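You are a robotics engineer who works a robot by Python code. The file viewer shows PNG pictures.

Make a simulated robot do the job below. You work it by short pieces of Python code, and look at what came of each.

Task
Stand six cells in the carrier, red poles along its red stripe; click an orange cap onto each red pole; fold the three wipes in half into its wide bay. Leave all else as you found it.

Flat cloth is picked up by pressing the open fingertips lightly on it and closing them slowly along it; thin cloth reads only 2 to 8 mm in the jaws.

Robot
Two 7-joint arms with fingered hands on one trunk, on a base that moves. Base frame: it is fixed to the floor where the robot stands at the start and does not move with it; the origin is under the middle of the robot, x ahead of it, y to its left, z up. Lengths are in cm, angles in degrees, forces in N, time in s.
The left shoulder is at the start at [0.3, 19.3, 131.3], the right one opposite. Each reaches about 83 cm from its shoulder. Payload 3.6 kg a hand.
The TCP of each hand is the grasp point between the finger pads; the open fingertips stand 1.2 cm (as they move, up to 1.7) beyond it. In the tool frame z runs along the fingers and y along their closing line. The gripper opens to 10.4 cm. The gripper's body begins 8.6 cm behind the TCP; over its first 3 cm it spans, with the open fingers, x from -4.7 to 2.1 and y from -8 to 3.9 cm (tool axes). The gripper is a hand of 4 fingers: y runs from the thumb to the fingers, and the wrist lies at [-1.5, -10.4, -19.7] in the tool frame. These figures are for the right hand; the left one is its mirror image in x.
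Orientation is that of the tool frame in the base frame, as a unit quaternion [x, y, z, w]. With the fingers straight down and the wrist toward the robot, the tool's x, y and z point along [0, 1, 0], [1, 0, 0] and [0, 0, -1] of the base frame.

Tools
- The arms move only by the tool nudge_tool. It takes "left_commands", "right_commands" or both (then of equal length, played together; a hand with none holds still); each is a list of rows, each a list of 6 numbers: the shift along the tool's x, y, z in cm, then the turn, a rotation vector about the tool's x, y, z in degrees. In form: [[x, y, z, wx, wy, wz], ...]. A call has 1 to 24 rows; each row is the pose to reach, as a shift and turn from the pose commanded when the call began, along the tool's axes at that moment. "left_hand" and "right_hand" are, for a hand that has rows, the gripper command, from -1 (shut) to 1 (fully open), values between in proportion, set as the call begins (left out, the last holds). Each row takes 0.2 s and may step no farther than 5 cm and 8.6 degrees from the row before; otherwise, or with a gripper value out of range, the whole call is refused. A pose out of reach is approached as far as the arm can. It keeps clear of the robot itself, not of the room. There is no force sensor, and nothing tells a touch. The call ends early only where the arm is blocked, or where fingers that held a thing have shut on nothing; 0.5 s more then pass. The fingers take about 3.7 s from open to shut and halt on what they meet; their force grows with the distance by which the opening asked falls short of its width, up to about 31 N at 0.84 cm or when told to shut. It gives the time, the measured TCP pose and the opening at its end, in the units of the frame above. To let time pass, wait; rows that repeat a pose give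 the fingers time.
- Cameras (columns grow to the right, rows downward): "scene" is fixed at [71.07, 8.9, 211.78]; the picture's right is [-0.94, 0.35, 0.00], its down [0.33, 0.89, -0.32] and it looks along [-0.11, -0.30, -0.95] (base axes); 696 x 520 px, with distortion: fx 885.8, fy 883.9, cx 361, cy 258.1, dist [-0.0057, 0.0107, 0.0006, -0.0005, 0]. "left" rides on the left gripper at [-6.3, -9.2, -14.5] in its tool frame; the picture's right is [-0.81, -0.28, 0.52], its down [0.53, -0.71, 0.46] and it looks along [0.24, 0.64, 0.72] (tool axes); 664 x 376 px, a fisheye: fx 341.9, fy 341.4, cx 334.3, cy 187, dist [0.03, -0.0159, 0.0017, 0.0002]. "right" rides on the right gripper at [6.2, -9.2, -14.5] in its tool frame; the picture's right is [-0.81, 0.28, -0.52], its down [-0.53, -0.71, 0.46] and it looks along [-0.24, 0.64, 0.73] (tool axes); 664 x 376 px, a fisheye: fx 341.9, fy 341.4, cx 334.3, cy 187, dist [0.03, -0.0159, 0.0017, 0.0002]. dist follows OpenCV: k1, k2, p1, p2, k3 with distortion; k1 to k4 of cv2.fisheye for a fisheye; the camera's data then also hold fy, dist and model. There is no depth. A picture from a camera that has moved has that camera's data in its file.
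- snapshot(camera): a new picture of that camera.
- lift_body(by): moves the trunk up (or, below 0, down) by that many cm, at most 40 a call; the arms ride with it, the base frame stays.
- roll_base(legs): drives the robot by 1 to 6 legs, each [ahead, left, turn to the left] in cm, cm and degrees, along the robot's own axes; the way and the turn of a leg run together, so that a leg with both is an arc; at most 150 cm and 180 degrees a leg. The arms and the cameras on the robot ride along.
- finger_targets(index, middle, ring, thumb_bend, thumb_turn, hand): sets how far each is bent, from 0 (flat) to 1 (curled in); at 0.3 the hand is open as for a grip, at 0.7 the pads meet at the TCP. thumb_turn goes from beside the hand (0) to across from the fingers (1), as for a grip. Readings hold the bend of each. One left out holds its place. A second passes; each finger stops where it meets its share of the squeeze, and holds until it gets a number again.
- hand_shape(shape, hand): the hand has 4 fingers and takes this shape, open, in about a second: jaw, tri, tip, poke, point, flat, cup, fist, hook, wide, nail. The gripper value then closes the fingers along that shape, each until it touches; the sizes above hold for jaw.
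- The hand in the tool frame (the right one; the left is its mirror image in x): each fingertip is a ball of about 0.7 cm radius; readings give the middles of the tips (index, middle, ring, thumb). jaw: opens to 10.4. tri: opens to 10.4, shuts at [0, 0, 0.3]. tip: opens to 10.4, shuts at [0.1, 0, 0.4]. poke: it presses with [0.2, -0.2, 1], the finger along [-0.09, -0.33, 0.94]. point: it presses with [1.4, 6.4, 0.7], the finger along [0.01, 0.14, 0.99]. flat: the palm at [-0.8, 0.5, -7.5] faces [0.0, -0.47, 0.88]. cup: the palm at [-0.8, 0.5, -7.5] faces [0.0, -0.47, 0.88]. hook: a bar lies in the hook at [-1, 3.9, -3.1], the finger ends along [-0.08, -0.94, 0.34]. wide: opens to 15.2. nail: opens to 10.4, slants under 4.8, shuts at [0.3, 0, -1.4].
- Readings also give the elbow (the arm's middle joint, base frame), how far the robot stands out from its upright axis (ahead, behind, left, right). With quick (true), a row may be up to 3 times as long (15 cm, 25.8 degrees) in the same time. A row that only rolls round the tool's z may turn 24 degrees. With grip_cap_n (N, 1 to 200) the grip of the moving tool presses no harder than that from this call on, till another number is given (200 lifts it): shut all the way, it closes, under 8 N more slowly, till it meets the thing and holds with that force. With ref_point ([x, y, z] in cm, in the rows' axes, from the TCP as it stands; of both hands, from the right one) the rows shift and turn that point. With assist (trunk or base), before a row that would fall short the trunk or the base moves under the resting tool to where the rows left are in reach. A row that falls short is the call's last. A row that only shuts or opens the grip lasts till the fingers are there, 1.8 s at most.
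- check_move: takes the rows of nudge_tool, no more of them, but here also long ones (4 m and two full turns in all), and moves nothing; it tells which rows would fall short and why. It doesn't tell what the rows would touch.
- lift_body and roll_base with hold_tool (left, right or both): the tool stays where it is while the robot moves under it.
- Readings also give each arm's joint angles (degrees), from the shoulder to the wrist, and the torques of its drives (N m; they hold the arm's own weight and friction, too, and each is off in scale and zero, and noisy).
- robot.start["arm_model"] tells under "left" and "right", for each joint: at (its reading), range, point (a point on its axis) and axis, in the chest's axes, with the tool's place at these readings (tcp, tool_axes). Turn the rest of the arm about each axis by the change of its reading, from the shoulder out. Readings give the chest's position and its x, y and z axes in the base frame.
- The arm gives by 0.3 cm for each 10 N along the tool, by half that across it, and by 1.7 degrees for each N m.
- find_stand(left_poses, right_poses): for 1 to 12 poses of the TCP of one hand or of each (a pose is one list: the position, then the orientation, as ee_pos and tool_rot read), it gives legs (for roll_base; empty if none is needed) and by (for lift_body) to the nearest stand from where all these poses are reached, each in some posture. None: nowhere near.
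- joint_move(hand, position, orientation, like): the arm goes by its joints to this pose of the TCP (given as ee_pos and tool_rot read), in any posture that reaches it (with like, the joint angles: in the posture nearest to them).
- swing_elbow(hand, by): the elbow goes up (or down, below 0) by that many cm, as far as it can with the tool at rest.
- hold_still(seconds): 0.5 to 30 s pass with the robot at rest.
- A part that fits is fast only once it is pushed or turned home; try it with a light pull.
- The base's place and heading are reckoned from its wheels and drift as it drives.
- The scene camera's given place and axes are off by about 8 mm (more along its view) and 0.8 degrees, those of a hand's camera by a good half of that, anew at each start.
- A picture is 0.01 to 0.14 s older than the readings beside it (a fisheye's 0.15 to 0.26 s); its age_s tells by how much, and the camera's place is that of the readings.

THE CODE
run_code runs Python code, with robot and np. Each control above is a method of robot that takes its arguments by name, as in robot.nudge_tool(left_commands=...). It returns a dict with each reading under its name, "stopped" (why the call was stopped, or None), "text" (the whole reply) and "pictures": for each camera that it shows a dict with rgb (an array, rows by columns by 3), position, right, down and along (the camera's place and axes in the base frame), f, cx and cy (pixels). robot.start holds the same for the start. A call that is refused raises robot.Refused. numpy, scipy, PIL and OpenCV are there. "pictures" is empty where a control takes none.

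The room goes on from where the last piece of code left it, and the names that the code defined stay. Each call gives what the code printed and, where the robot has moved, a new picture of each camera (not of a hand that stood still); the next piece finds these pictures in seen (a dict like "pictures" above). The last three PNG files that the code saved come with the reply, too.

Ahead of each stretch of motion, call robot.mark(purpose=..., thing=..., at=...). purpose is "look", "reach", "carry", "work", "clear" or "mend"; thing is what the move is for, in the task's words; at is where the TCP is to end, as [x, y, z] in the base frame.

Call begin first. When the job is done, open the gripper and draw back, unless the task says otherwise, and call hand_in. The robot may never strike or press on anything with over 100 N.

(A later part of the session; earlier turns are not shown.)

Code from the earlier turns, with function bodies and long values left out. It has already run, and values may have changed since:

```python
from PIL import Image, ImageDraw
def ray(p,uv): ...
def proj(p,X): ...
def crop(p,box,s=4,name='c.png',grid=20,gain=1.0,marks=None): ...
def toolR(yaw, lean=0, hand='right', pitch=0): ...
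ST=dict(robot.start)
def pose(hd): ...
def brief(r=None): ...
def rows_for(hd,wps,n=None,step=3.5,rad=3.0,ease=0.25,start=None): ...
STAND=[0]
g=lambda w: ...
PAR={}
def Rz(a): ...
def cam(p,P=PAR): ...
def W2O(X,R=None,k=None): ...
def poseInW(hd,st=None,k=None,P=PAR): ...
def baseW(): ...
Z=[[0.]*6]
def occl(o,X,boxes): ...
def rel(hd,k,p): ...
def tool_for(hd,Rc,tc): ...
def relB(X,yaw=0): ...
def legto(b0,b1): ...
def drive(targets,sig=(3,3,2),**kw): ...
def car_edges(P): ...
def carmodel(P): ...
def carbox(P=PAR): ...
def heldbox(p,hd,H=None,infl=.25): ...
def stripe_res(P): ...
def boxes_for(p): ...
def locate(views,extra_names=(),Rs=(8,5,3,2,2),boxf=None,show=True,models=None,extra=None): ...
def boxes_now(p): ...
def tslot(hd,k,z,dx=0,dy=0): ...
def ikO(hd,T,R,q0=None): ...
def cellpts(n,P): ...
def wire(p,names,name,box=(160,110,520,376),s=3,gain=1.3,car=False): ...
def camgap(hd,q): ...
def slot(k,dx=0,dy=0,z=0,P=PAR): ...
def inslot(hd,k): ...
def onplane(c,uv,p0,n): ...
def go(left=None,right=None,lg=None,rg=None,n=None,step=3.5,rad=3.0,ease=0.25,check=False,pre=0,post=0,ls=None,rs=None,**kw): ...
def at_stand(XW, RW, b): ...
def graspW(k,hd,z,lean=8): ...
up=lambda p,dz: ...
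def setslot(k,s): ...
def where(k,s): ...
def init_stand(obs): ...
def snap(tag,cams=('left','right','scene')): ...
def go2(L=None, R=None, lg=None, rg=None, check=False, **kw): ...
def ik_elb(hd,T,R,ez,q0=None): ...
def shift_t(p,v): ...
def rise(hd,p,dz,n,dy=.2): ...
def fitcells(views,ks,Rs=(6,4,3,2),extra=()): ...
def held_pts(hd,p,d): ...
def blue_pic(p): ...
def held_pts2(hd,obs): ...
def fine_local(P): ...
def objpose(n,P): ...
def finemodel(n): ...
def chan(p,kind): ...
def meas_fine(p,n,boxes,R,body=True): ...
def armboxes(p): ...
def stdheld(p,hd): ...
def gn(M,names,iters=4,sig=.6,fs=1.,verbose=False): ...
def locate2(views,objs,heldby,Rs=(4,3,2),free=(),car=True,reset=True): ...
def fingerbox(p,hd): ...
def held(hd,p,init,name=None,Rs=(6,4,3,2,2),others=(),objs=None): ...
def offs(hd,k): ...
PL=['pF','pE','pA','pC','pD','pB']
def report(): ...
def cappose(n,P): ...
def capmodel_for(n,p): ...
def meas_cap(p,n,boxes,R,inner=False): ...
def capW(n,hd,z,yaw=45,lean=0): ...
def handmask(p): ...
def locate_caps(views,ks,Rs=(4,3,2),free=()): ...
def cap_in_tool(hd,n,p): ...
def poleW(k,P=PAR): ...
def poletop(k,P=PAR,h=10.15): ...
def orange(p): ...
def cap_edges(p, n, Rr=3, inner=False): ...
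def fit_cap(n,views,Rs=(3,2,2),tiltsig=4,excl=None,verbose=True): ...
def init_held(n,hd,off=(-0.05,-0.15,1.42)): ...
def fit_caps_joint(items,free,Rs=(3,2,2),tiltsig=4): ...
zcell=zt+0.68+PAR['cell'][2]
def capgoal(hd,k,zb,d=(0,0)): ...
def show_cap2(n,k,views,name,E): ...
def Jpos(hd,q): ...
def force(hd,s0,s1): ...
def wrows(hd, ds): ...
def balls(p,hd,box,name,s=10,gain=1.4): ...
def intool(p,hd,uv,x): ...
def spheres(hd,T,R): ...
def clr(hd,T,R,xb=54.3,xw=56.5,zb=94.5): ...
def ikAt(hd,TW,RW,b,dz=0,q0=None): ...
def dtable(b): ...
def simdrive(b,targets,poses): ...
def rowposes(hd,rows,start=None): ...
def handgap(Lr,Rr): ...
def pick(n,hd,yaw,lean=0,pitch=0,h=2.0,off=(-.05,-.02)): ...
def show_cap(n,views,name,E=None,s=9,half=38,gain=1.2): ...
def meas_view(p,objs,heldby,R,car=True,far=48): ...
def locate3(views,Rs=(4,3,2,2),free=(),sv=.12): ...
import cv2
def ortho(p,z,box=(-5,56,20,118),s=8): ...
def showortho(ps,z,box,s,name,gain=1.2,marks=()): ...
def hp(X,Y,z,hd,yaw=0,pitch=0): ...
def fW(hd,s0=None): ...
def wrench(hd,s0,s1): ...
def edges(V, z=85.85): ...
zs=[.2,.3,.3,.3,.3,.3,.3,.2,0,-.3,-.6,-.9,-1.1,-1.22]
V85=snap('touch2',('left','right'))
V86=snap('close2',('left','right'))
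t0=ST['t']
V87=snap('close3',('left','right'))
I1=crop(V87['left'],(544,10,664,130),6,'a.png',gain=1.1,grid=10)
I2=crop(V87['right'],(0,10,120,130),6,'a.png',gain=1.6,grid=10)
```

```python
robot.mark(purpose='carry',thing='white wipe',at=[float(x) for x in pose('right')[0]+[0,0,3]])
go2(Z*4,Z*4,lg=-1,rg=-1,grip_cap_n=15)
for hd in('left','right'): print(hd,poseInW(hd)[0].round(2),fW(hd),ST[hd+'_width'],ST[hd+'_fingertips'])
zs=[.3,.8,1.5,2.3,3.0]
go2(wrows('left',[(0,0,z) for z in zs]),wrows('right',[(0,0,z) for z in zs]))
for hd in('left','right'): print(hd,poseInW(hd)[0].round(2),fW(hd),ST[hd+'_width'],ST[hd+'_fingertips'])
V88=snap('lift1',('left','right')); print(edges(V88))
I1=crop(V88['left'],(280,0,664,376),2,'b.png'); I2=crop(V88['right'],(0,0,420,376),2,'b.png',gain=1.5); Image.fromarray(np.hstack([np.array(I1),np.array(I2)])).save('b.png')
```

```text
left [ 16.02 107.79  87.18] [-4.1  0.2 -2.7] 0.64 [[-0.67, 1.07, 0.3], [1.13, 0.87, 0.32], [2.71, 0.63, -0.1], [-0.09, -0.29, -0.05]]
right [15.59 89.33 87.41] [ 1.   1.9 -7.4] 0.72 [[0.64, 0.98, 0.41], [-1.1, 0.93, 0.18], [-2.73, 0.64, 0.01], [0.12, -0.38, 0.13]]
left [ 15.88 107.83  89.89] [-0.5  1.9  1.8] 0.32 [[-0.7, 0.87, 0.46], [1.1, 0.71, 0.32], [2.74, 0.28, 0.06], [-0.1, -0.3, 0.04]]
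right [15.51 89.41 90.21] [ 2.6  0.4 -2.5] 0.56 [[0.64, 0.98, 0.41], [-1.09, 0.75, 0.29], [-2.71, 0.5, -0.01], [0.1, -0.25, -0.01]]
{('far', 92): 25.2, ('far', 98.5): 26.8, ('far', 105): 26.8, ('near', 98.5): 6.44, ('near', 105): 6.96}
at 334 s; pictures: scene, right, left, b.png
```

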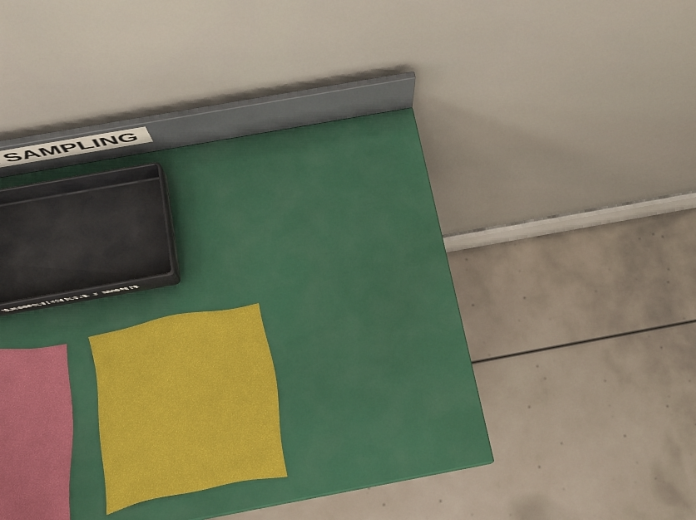

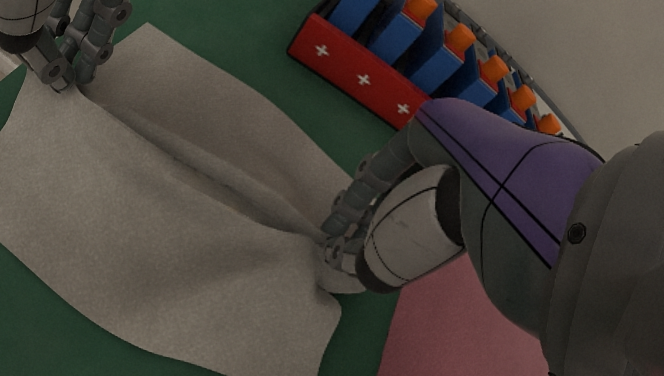

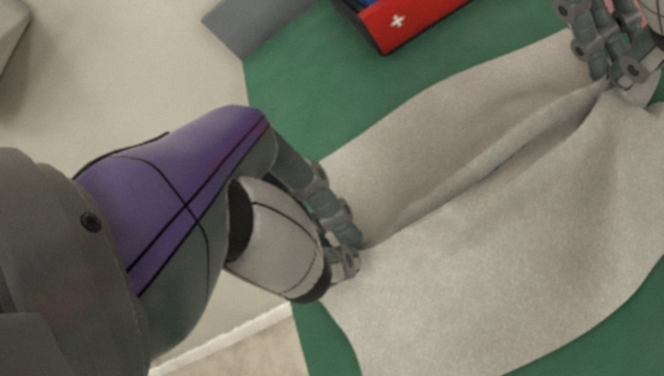

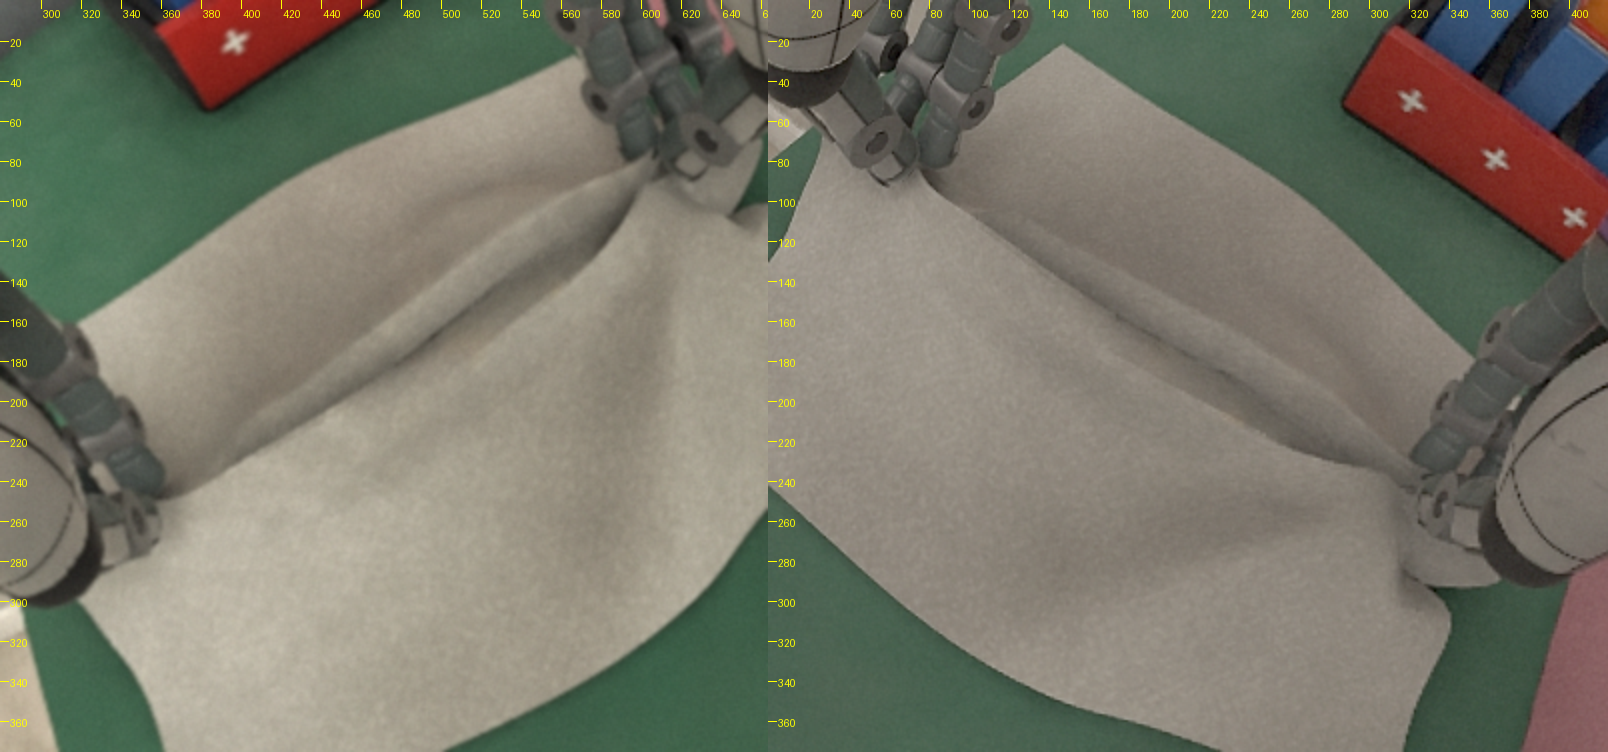

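```python
def both(path,n,rad=3,ease=.3,sep=None,check=False,**kw):
    # path: list of (X,Y,z,pitch,yaw) of the point midway between the two pinches
    a,b=poseInW('left')[0],poseInW('right')[0]; s=np.linalg.norm(a-b) if sep is None else sep; out={}
    for hd,sg in(('left',1),('right',-1)):
        out[hd]=rows_for(hd,[W2O(np.array([X,Y,z])+Rz(yw)@[0,sg*s/2,0],toolR(yw,0,hd,pt_)) for X,Y,z,pt_,yw in path],n,rad=rad,ease=ease)
    return out['left'],out['right']
a,b_=poseInW('left')[0],poseInW('right')[0]; mid=(a+b_)/2; print(mid,np.linalg.norm(a-b_))
Lr,Rr=both([(mid[0],mid[1],99.5,0,-1.2),(19,92,104.5,-8,-1.2)],14,sep=18.3,rad=3); print(handgap(Lr,Rr))
if go2(Lr,Rr,check=True):
    robot.mark(purpose='carry',thing='white wipe',at=[float(x) for x in W2O(np.array([38.5,45.9,90.5]),np.eye(3))[0]])
    go2(Lr,Rr); brief()
    for hd in('left','right'): print(hd,poseInW(hd)[0].round(2),ST[hd+'_fingertips'])
    V89=snap('hang1',('left','right'))
    I1=crop(V89['left'],(280,0,664,376),2,'b.png'); I2=crop(V89['right'],(0,0,420,376),2,'b.png',gain=1.5); Image.fromarray(np.hstack([np.array(I1),np.array(I2)])).save('b.png')
```

```text
[15.7  98.62 90.05] 18.42894462523561
[1.1 1.1 1.  1.  1.  1.  1.  1.  1.  0.9 0.9 0.9 0.9 0.9]
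14 rows: every row is in reach
t 337.2 stopped None base [139.83, 9.81, -101.6] out [47.0, 26.0, 40.0, 35.0] chest [140.0, 11.42, 131.56] trunk [-53.6, 0.0]
  left [143.34, -34.42, 104.46] [0.992, -0.108, -0.009, 0.071] w 0.32 q [30.5, 28.4, -31.0, 129.7, 11.7, -95.7, 40.6] elb [169.0, -10.5, 106.6]
  right [125.47, -30.49, 104.53] [0.992, -0.107, -0.009, 0.068] w 0.52 q [36.2, 18.9, -41.7, 125.9, 2.9, -102.3, 45.9] elb [109.3, -1.4, 106.2]
left [ 19.15 101.1  104.46] [[-0.7, 0.87, 0.46], [1.1, 0.71, 0.32], [2.74, 0.28, 0.06], [-0.1, -0.3, 0.04]]
right [ 18.76  82.81 104.53] [[0.64, 0.98, 0.41], [-1.09, 0.75, 0.29], [-2.71, 0.5, -0.01], [0.01, -0.36, -0.03]]
at 338 s; pictures: scene, right, left, b.png
```

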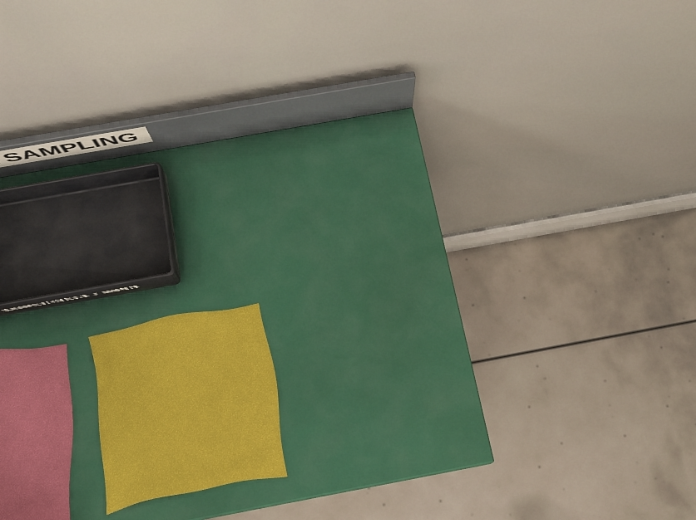

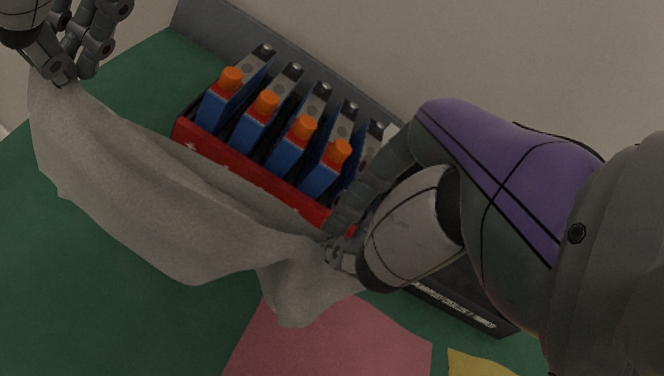

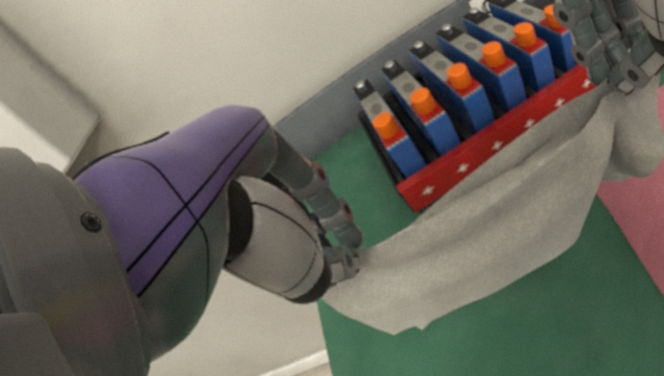

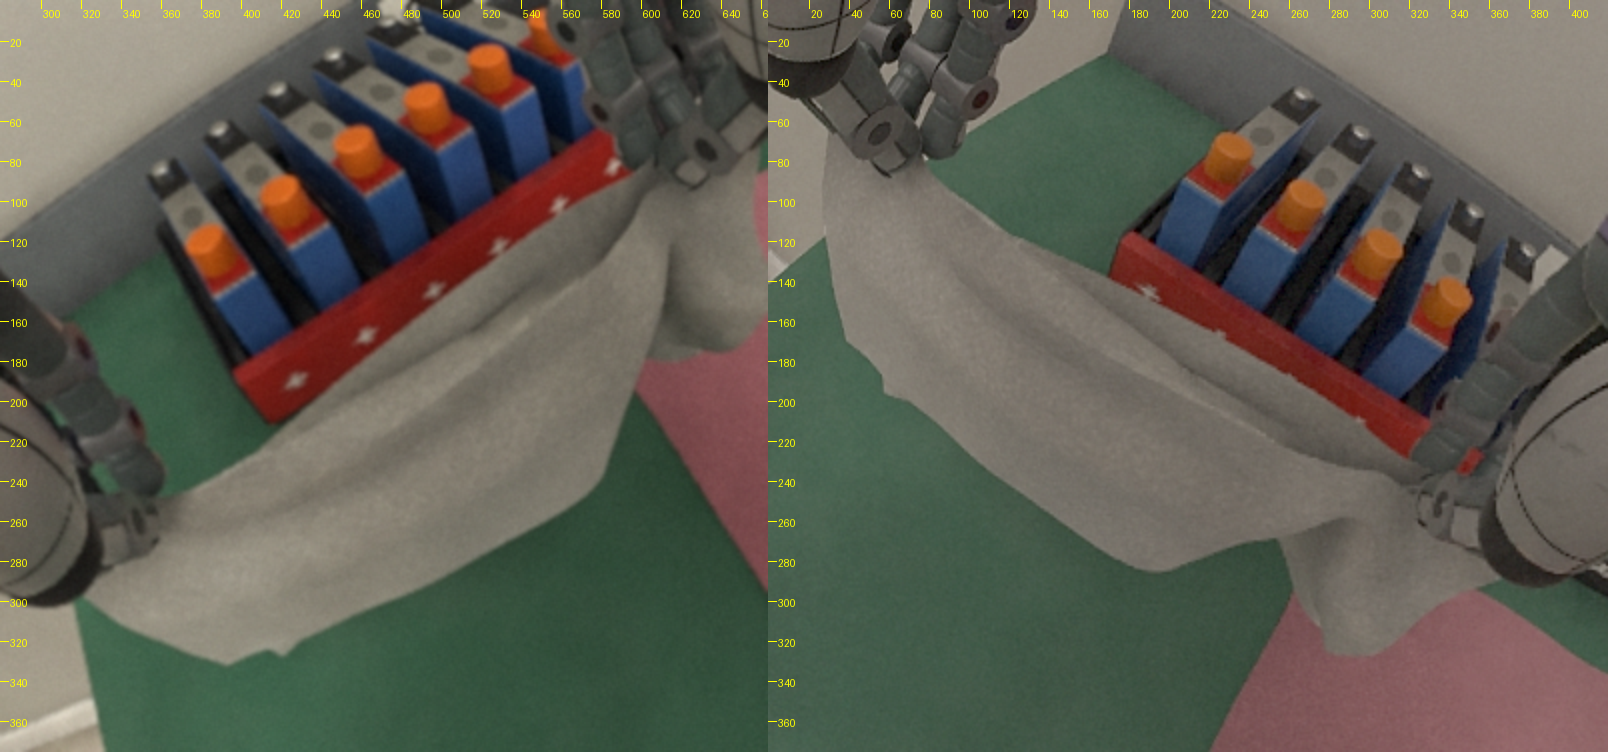

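```python
cl,cr=cam(V89['left']),cam(V89['right'])
def tri2(c1,u1,c2,u2):
    d1,d2=ray(c1,np.array(u1,float)),ray(c2,np.array(u2,float)); A=np.c_[d1,-d2]; t=np.linalg.lstsq(A,c2['position']-c1['position'],rcond=None)[0]
    a,b=c1['position']+t[0]*d1,c2['position']+t[1]*d2; return ((a+b)/2).round(1),round(np.linalg.norm(a-b),2)
for u1,u2 in(((393,331.5),(38.5,170)),((421,327.5),(57,196)),((580,238),(192,285)),((598,181),(256,268)),((610,180),(278,325)),((645,175),(300,327))): print(tri2(cl,u1,cr,u2))
def front(p,X,box=(72,112,86,110),s=18):
    y0,y1,z0,z1=box; Zz,Y=np.meshgrid(np.arange(z1,z0,-1/s),np.arange(y1,y0,-1/s),indexing='ij'); c=cam(p)
    Pts=np.c_[np.full(Y.size,X),Y.ravel(),Zz.ravel()]; uv=proj(c,Pts)
    I=Image.fromarray((255*(cv2.remap(p['rgb'],uv[:,0].reshape(Y.shape).astype(np.float32),uv[:,1].reshape(Y.shape).astype(np.float32),cv2.INTER_CUBIC)/255.)**(1/1.3)).astype(np.uint8)); d=ImageDraw.Draw(I)
    for z in range(int(z0)+1,int(z1),2): d.text((2,(z1-z)*s-5),str(z),fill=(255,255,0))
    for y in range(int(y0)+1,int(y1),4): d.text(((y1-y)*s-6,2),str(y),fill=(255,255,0))
    return np.array(I)
Image.fromarray(np.hstack([front(V89['left'],19.2),front(V89['right'],19.2)])).save('a.png')
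```

```text
(array([ 17.8, 103. ,  94.5]), np.float64(0.32))
(array([ 18.2, 101.6,  91.9]), np.float64(0.27))
(array([16. , 88.6, 96.4]), np.float64(0.11))
(array([17.8, 85.8, 98.6]), np.float64(0.84))
(array([22. , 78.5, 85.2]), np.float64(1.84))
(array([18.7, 78.8, 91.6]), np.float64(0.68))
at 338 s; pictures: a.png
```

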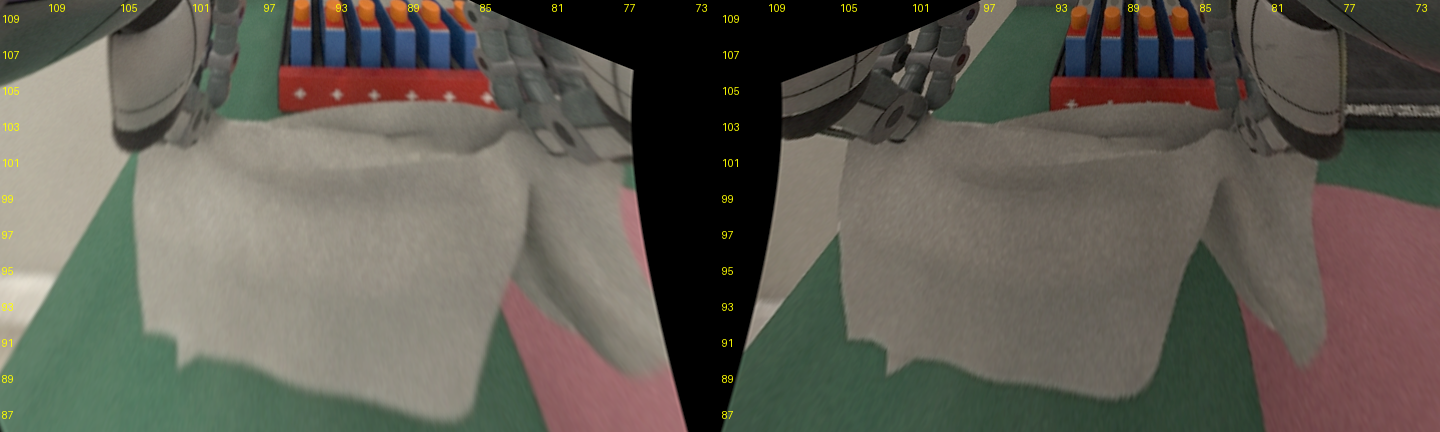

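```python
drive([(-19,54.3,0)]); brief(); print(baseW())
V90=snap('bay1')
```

```text
legs [[4.68, -34.76, 0.41]] stopped None
t 341.6 stopped None base [105.34, 12.16, -101.2] out [47.0, 26.0, 40.0, 35.0] chest [105.6, 13.58, 131.56] trunk [-53.6, 0.0]
  left [109.34, -32.26, 104.48] [0.992, -0.104, -0.009, 0.071] w 0.32 q [30.5, 28.4, -30.9, 129.7, 11.8, -95.6, 40.5] elb [134.8, -8.1, 106.6]
  right [91.44, -28.44, 104.51] [0.992, -0.103, -0.009, 0.068] w 0.52 q [36.2, 18.9, -41.7, 125.9, 2.8, -102.3, 45.9] elb [75.0, 0.5, 106.2]
[-19.17  54.78  -0.01]
at 343 s; pictures: scene, right, left
```

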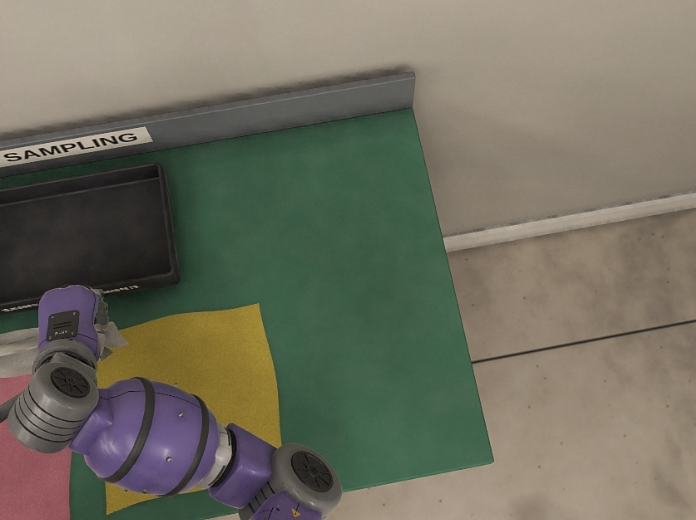

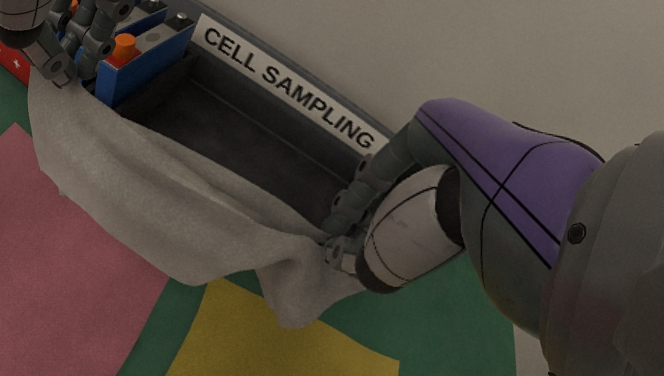

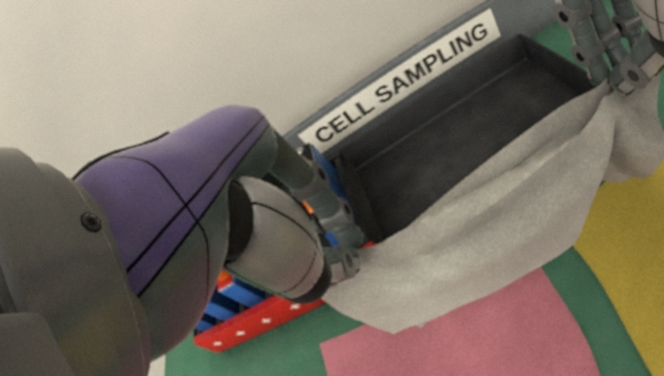

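```python
sk=f's{STAND[0]}'; HOLD=[]
def captop(k,P=PAR): return np.r_[poleW(k,P)[:2],zcell+2.0]
obs=[(V90['right'],[(captop(1),(124.5,40)),(np.r_[2*objpose(PL[0],PAR)[1][:2]-poleW(1)[:2],zcell+1.06],(181,14))])]
print([ (proj(cam(p),[X for X,_ in d]).round(0),[u for _,u in d]) for p,d in obs])
def baypts(P=PAR,z=5.12):
    R,t=objpose('car',P); D=P['card'][0]; return np.array([t+R@np.array(v) for v in((.6,.6,z),(D-.6,.6,z),(D-.6,30.0,z),(.6,30.0,z))])
def drawbay(p,name,s=2,gain=1.6,extra=()):
    I=crop(p,(0,0,664,376) if p['cam']!='scene' else (0,100,300,400),s,name,gain=gain); d=ImageDraw.Draw(I); c=cam(p); oy=0 if p['cam']!='scene' else 100
    for z,col in((5.12,(0,255,255)),(.68,(255,255,0))):
        B=baypts(PAR,z)
        for i in range(4):
            for u,v in proj(c,B[i]+np.linspace(0,1,12)[:,None]*(B[(i+1)%4]-B[i])): d.ellipse([(u+.5)*s-1.5,(v-oy+.5)*s-1.5,(u+.5)*s+1.5,(v-oy+.5)*s+1.5],fill=col)
    for X in extra:
        u,v=proj(c,[X])[0]; d.ellipse([(u+.5)*s-3,(v-oy+.5)*s-3,(u+.5)*s+3,(v-oy+.5)*s+3],fill=(255,0,255))
    I.save(name)
print(baypts().round(1))
drawbay(V90['left'],'a.png'); drawbay(V90['right'],'b.png',extra=[captop(1)]); drawbay(V90['scene'],'c.png',s=3)
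```

```text
[(array([[126.,  39.],
       [182.,  16.]]), [(124.5, 40), (181, 14)])]
[[33.5 40.4 90.9]
 [49.8 40.2 90.9]
 [50.2 69.6 90.9]
 [33.9 69.8 90.9]]
at 343 s; pictures: a.png, b.png, c.png
```

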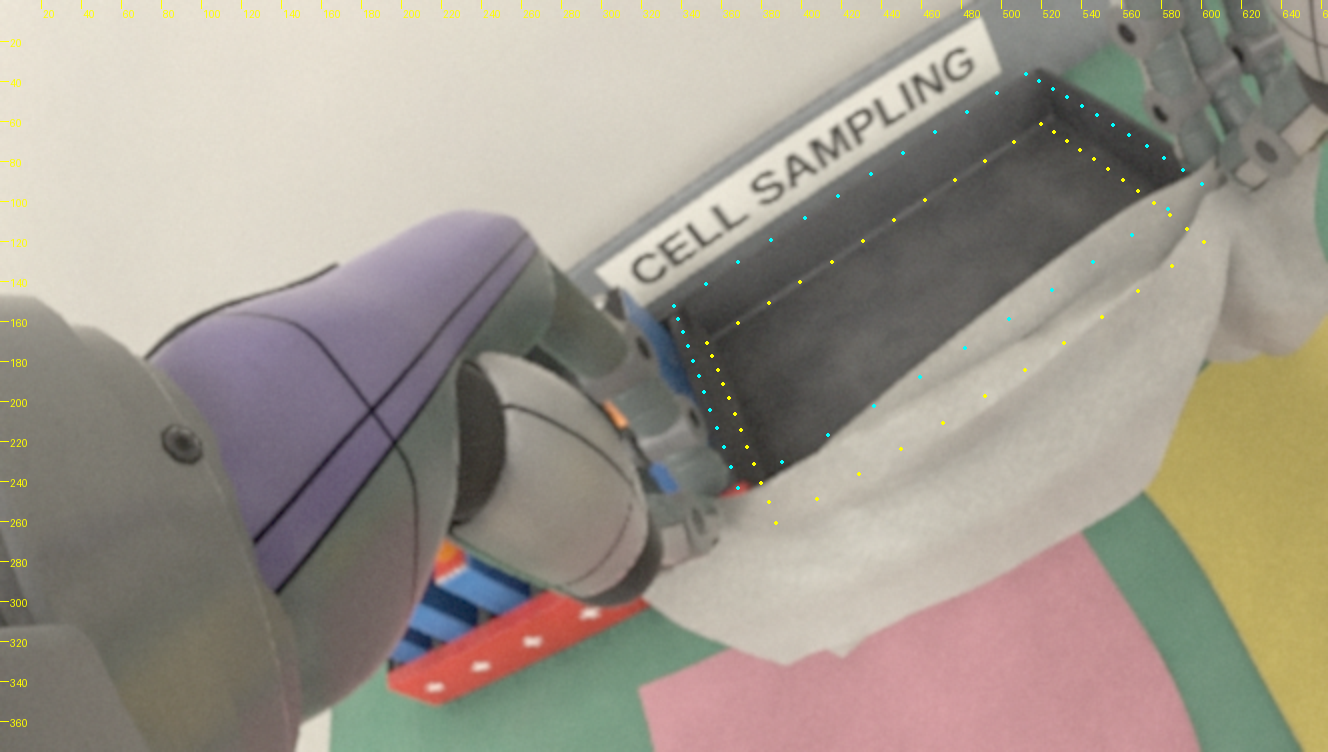

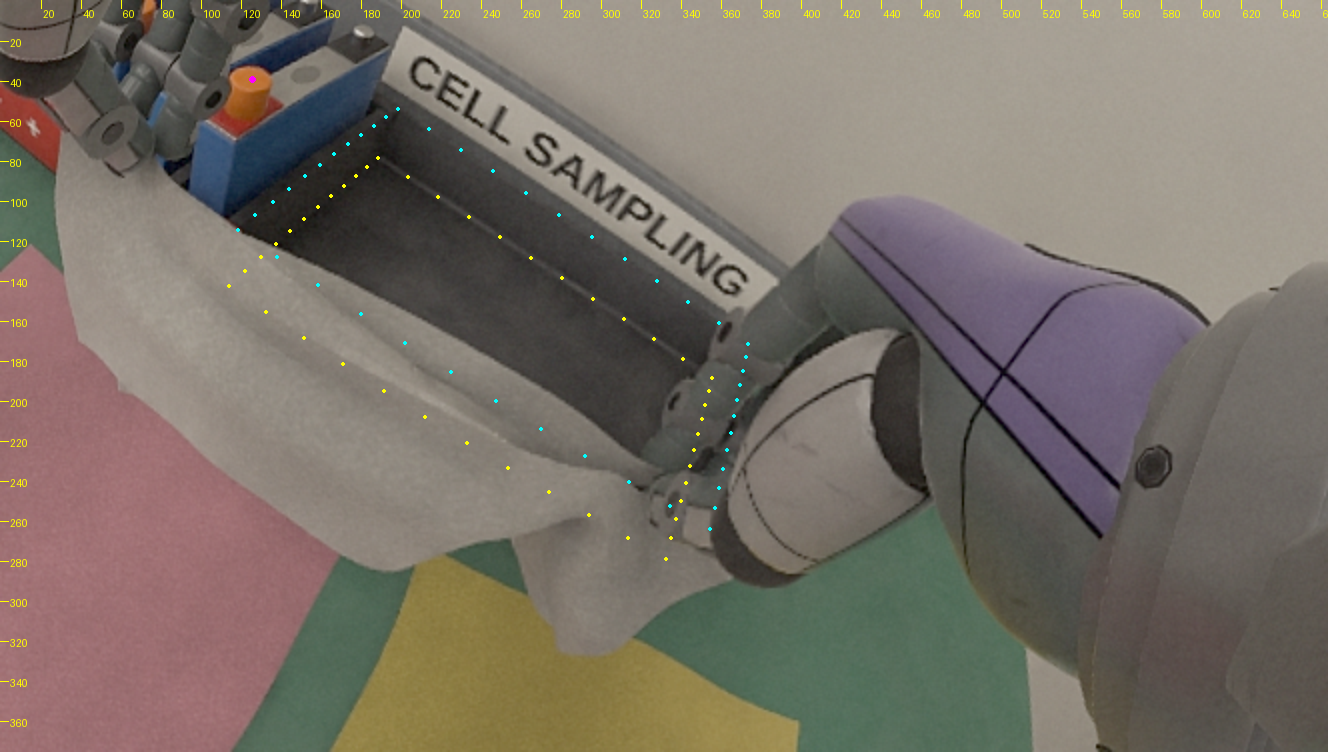

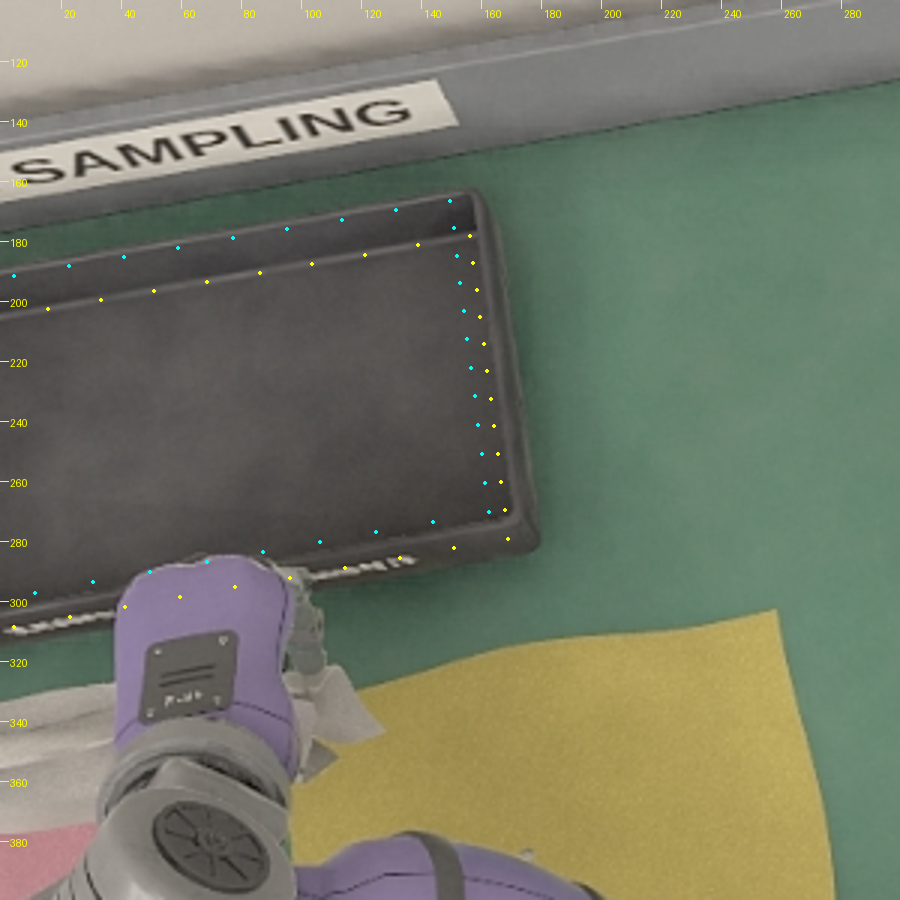

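```python
brief()
```

```text
t 341.6 stopped None base [105.34, 12.16, -101.2] out [47.0, 26.0, 40.0, 35.0] chest [105.6, 13.58, 131.56] trunk [-53.6, 0.0]
  left [109.34, -32.26, 104.48] [0.992, -0.104, -0.009, 0.071] w 0.32 q [30.5, 28.4, -30.9, 129.7, 11.8, -95.6, 40.5] elb [134.8, -8.1, 106.6]
  right [91.44, -28.44, 104.51] [0.992, -0.103, -0.009, 0.068] w 0.52 q [36.2, 18.9, -41.7, 125.9, 2.8, -102.3, 45.9] elb [75.0, 0.5, 106.2]
at 343 s; pictures: none, as the robot has not moved
```

```python
V91=snap('v91')
Image.fromarray(V91['scene']['rgb']).resize((1392,1040),Image.LANCZOS).save('s.png')
drawbay(V91['left'],'l.png'); drawbay(V91['right'],'r.png')
print(poseInW('left'),poseInW('right'),baypts())
```

```text
(array([ 23.63,  67.33, 104.48]), array([[ 0.01,  0.99,  0.14],
       [ 1.  , -0.01, -0.01],
       [-0.  ,  0.14, -0.99]])) (array([ 23.36,  49.03, 104.51]), array([[ 0.01,  0.99,  0.14],
       [ 1.  , -0.01, -0.01],
       [-0.  ,  0.14, -0.99]])) [[33.45 40.41 90.88]
 [49.8  40.19 90.88]
 [50.21 69.59 90.88]
 [33.86 69.81 90.88]]
at 343 s; pictures: s.png, l.png, r.png
```

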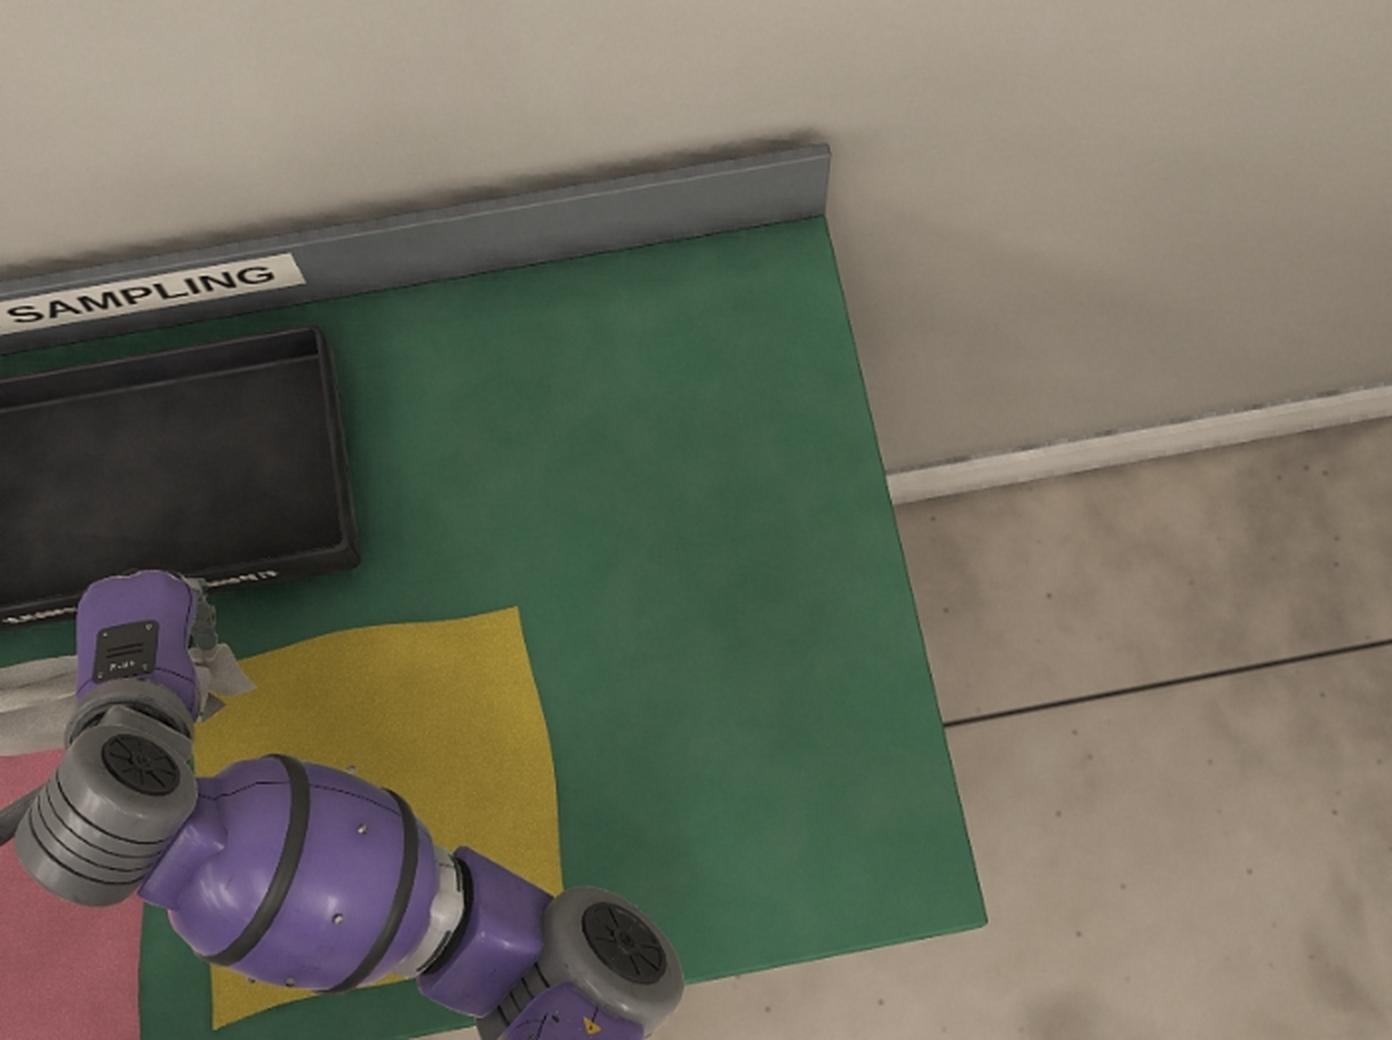

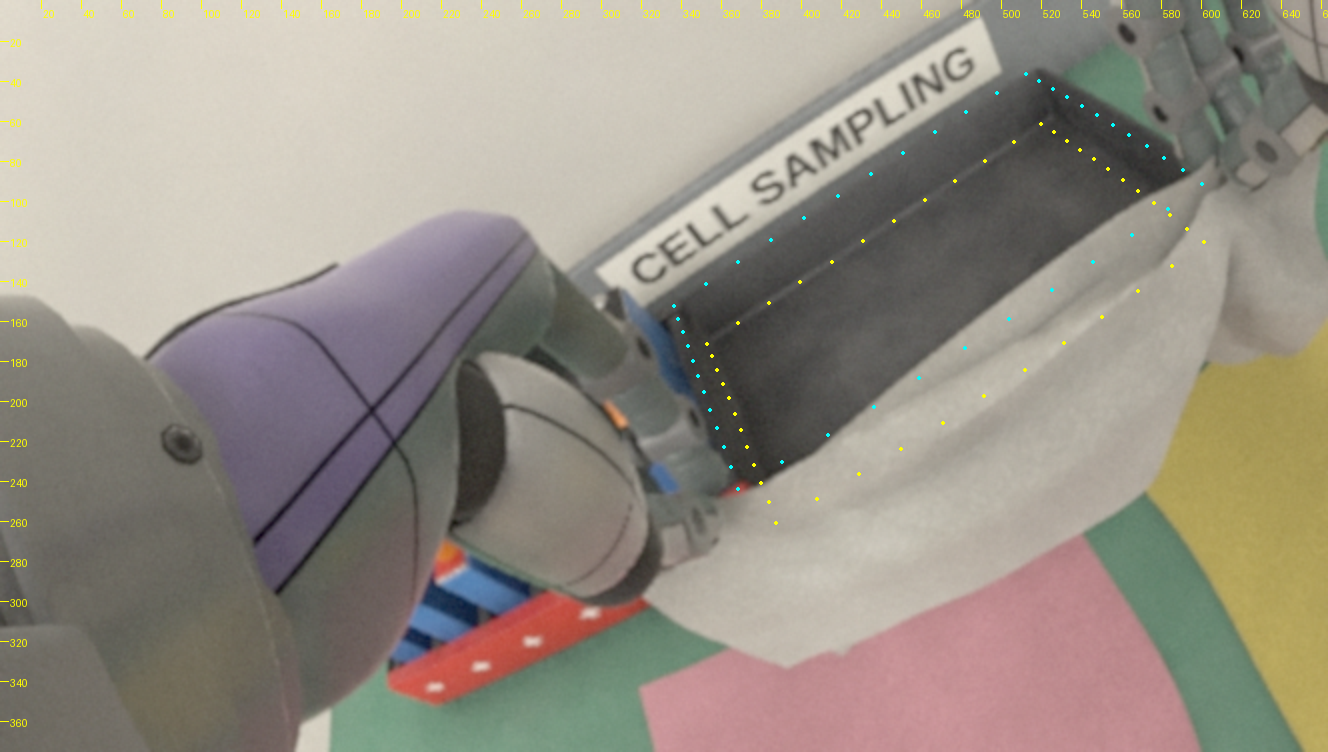

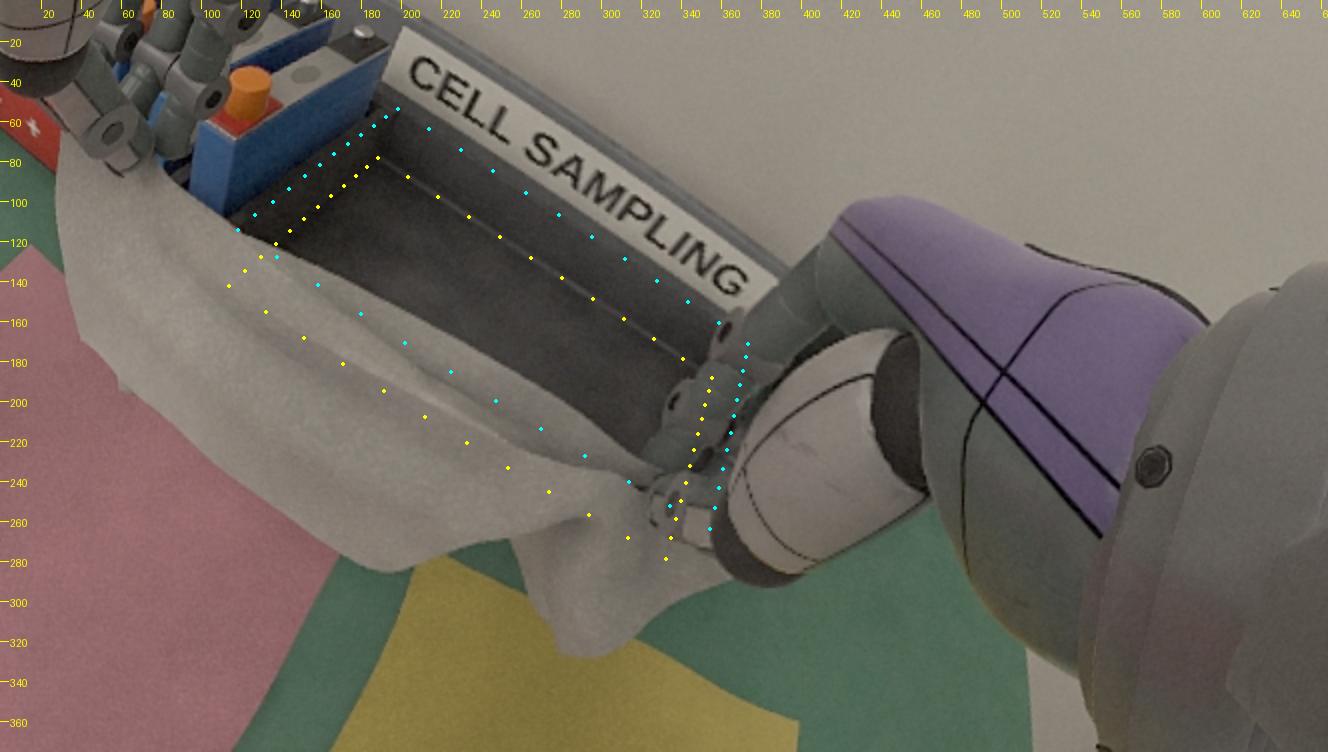

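```python
Lr,Rr=both([(36,55.6,105.2,-15,-0.8),(47.5,55.3,104.3,-20,-0.8),(48.2,55.3,100.3,-20,-0.8)],20,rad=3,ease=.3)
print(handgap(Lr,Rr).min(), [clr(hd,*hp(48.2,y,100.3,hd,-0.8,-20)) for hd,y in(('left',64.5),('right',46.1))])
if go2(Lr,Rr,check=True):
    robot.mark(purpose='carry',thing='white wipe',at=[float(x) for x in W2O(*hp(48.2,46.1,100.3,'right'))[0]])
    go2(Lr,Rr); brief()
    V92=snap('v92')
    crop(V92['scene'],(0,130,260,390),4,'s.png'); drawbay(V92['left'],'l.png'); drawbay(V92['right'],'r.png')
    print(poseInW('left')[0],poseInW('right')[0])
```

```text
0.9 [(np.float64(6.36), 4, np.float64(3.58), np.float64(12.74)), (np.float64(6.36), 0, np.float64(3.61), np.float64(12.74))]
20 rows: every row is in reach
t 347.7 stopped None base [105.33, 12.16, -101.2] out [71.0, 26.0, 31.0, 30.0] chest [105.62, 13.55, 131.55] trunk [-53.6, 0.0]
  left [101.72, -55.89, 100.37] [0.979, -0.103, -0.019, 0.173] w 0.32 q [53.7, 10.6, -36.1, 66.3, 4.0, -51.5, 34.5] elb [123.4, -16.7, 111.9]
  right [83.86, -52.17, 100.37] [0.979, -0.101, -0.018, 0.174] w 0.52 q [54.1, 9.9, -38.1, 66.5, 1.6, -53.1, 38.6] elb [78.1, -7.9, 112.0]
[ 48.29  64.44 100.37] [ 48.11  46.2  100.37]
at 348 s; pictures: scene, right, left, s.png, l.png, r.png
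```

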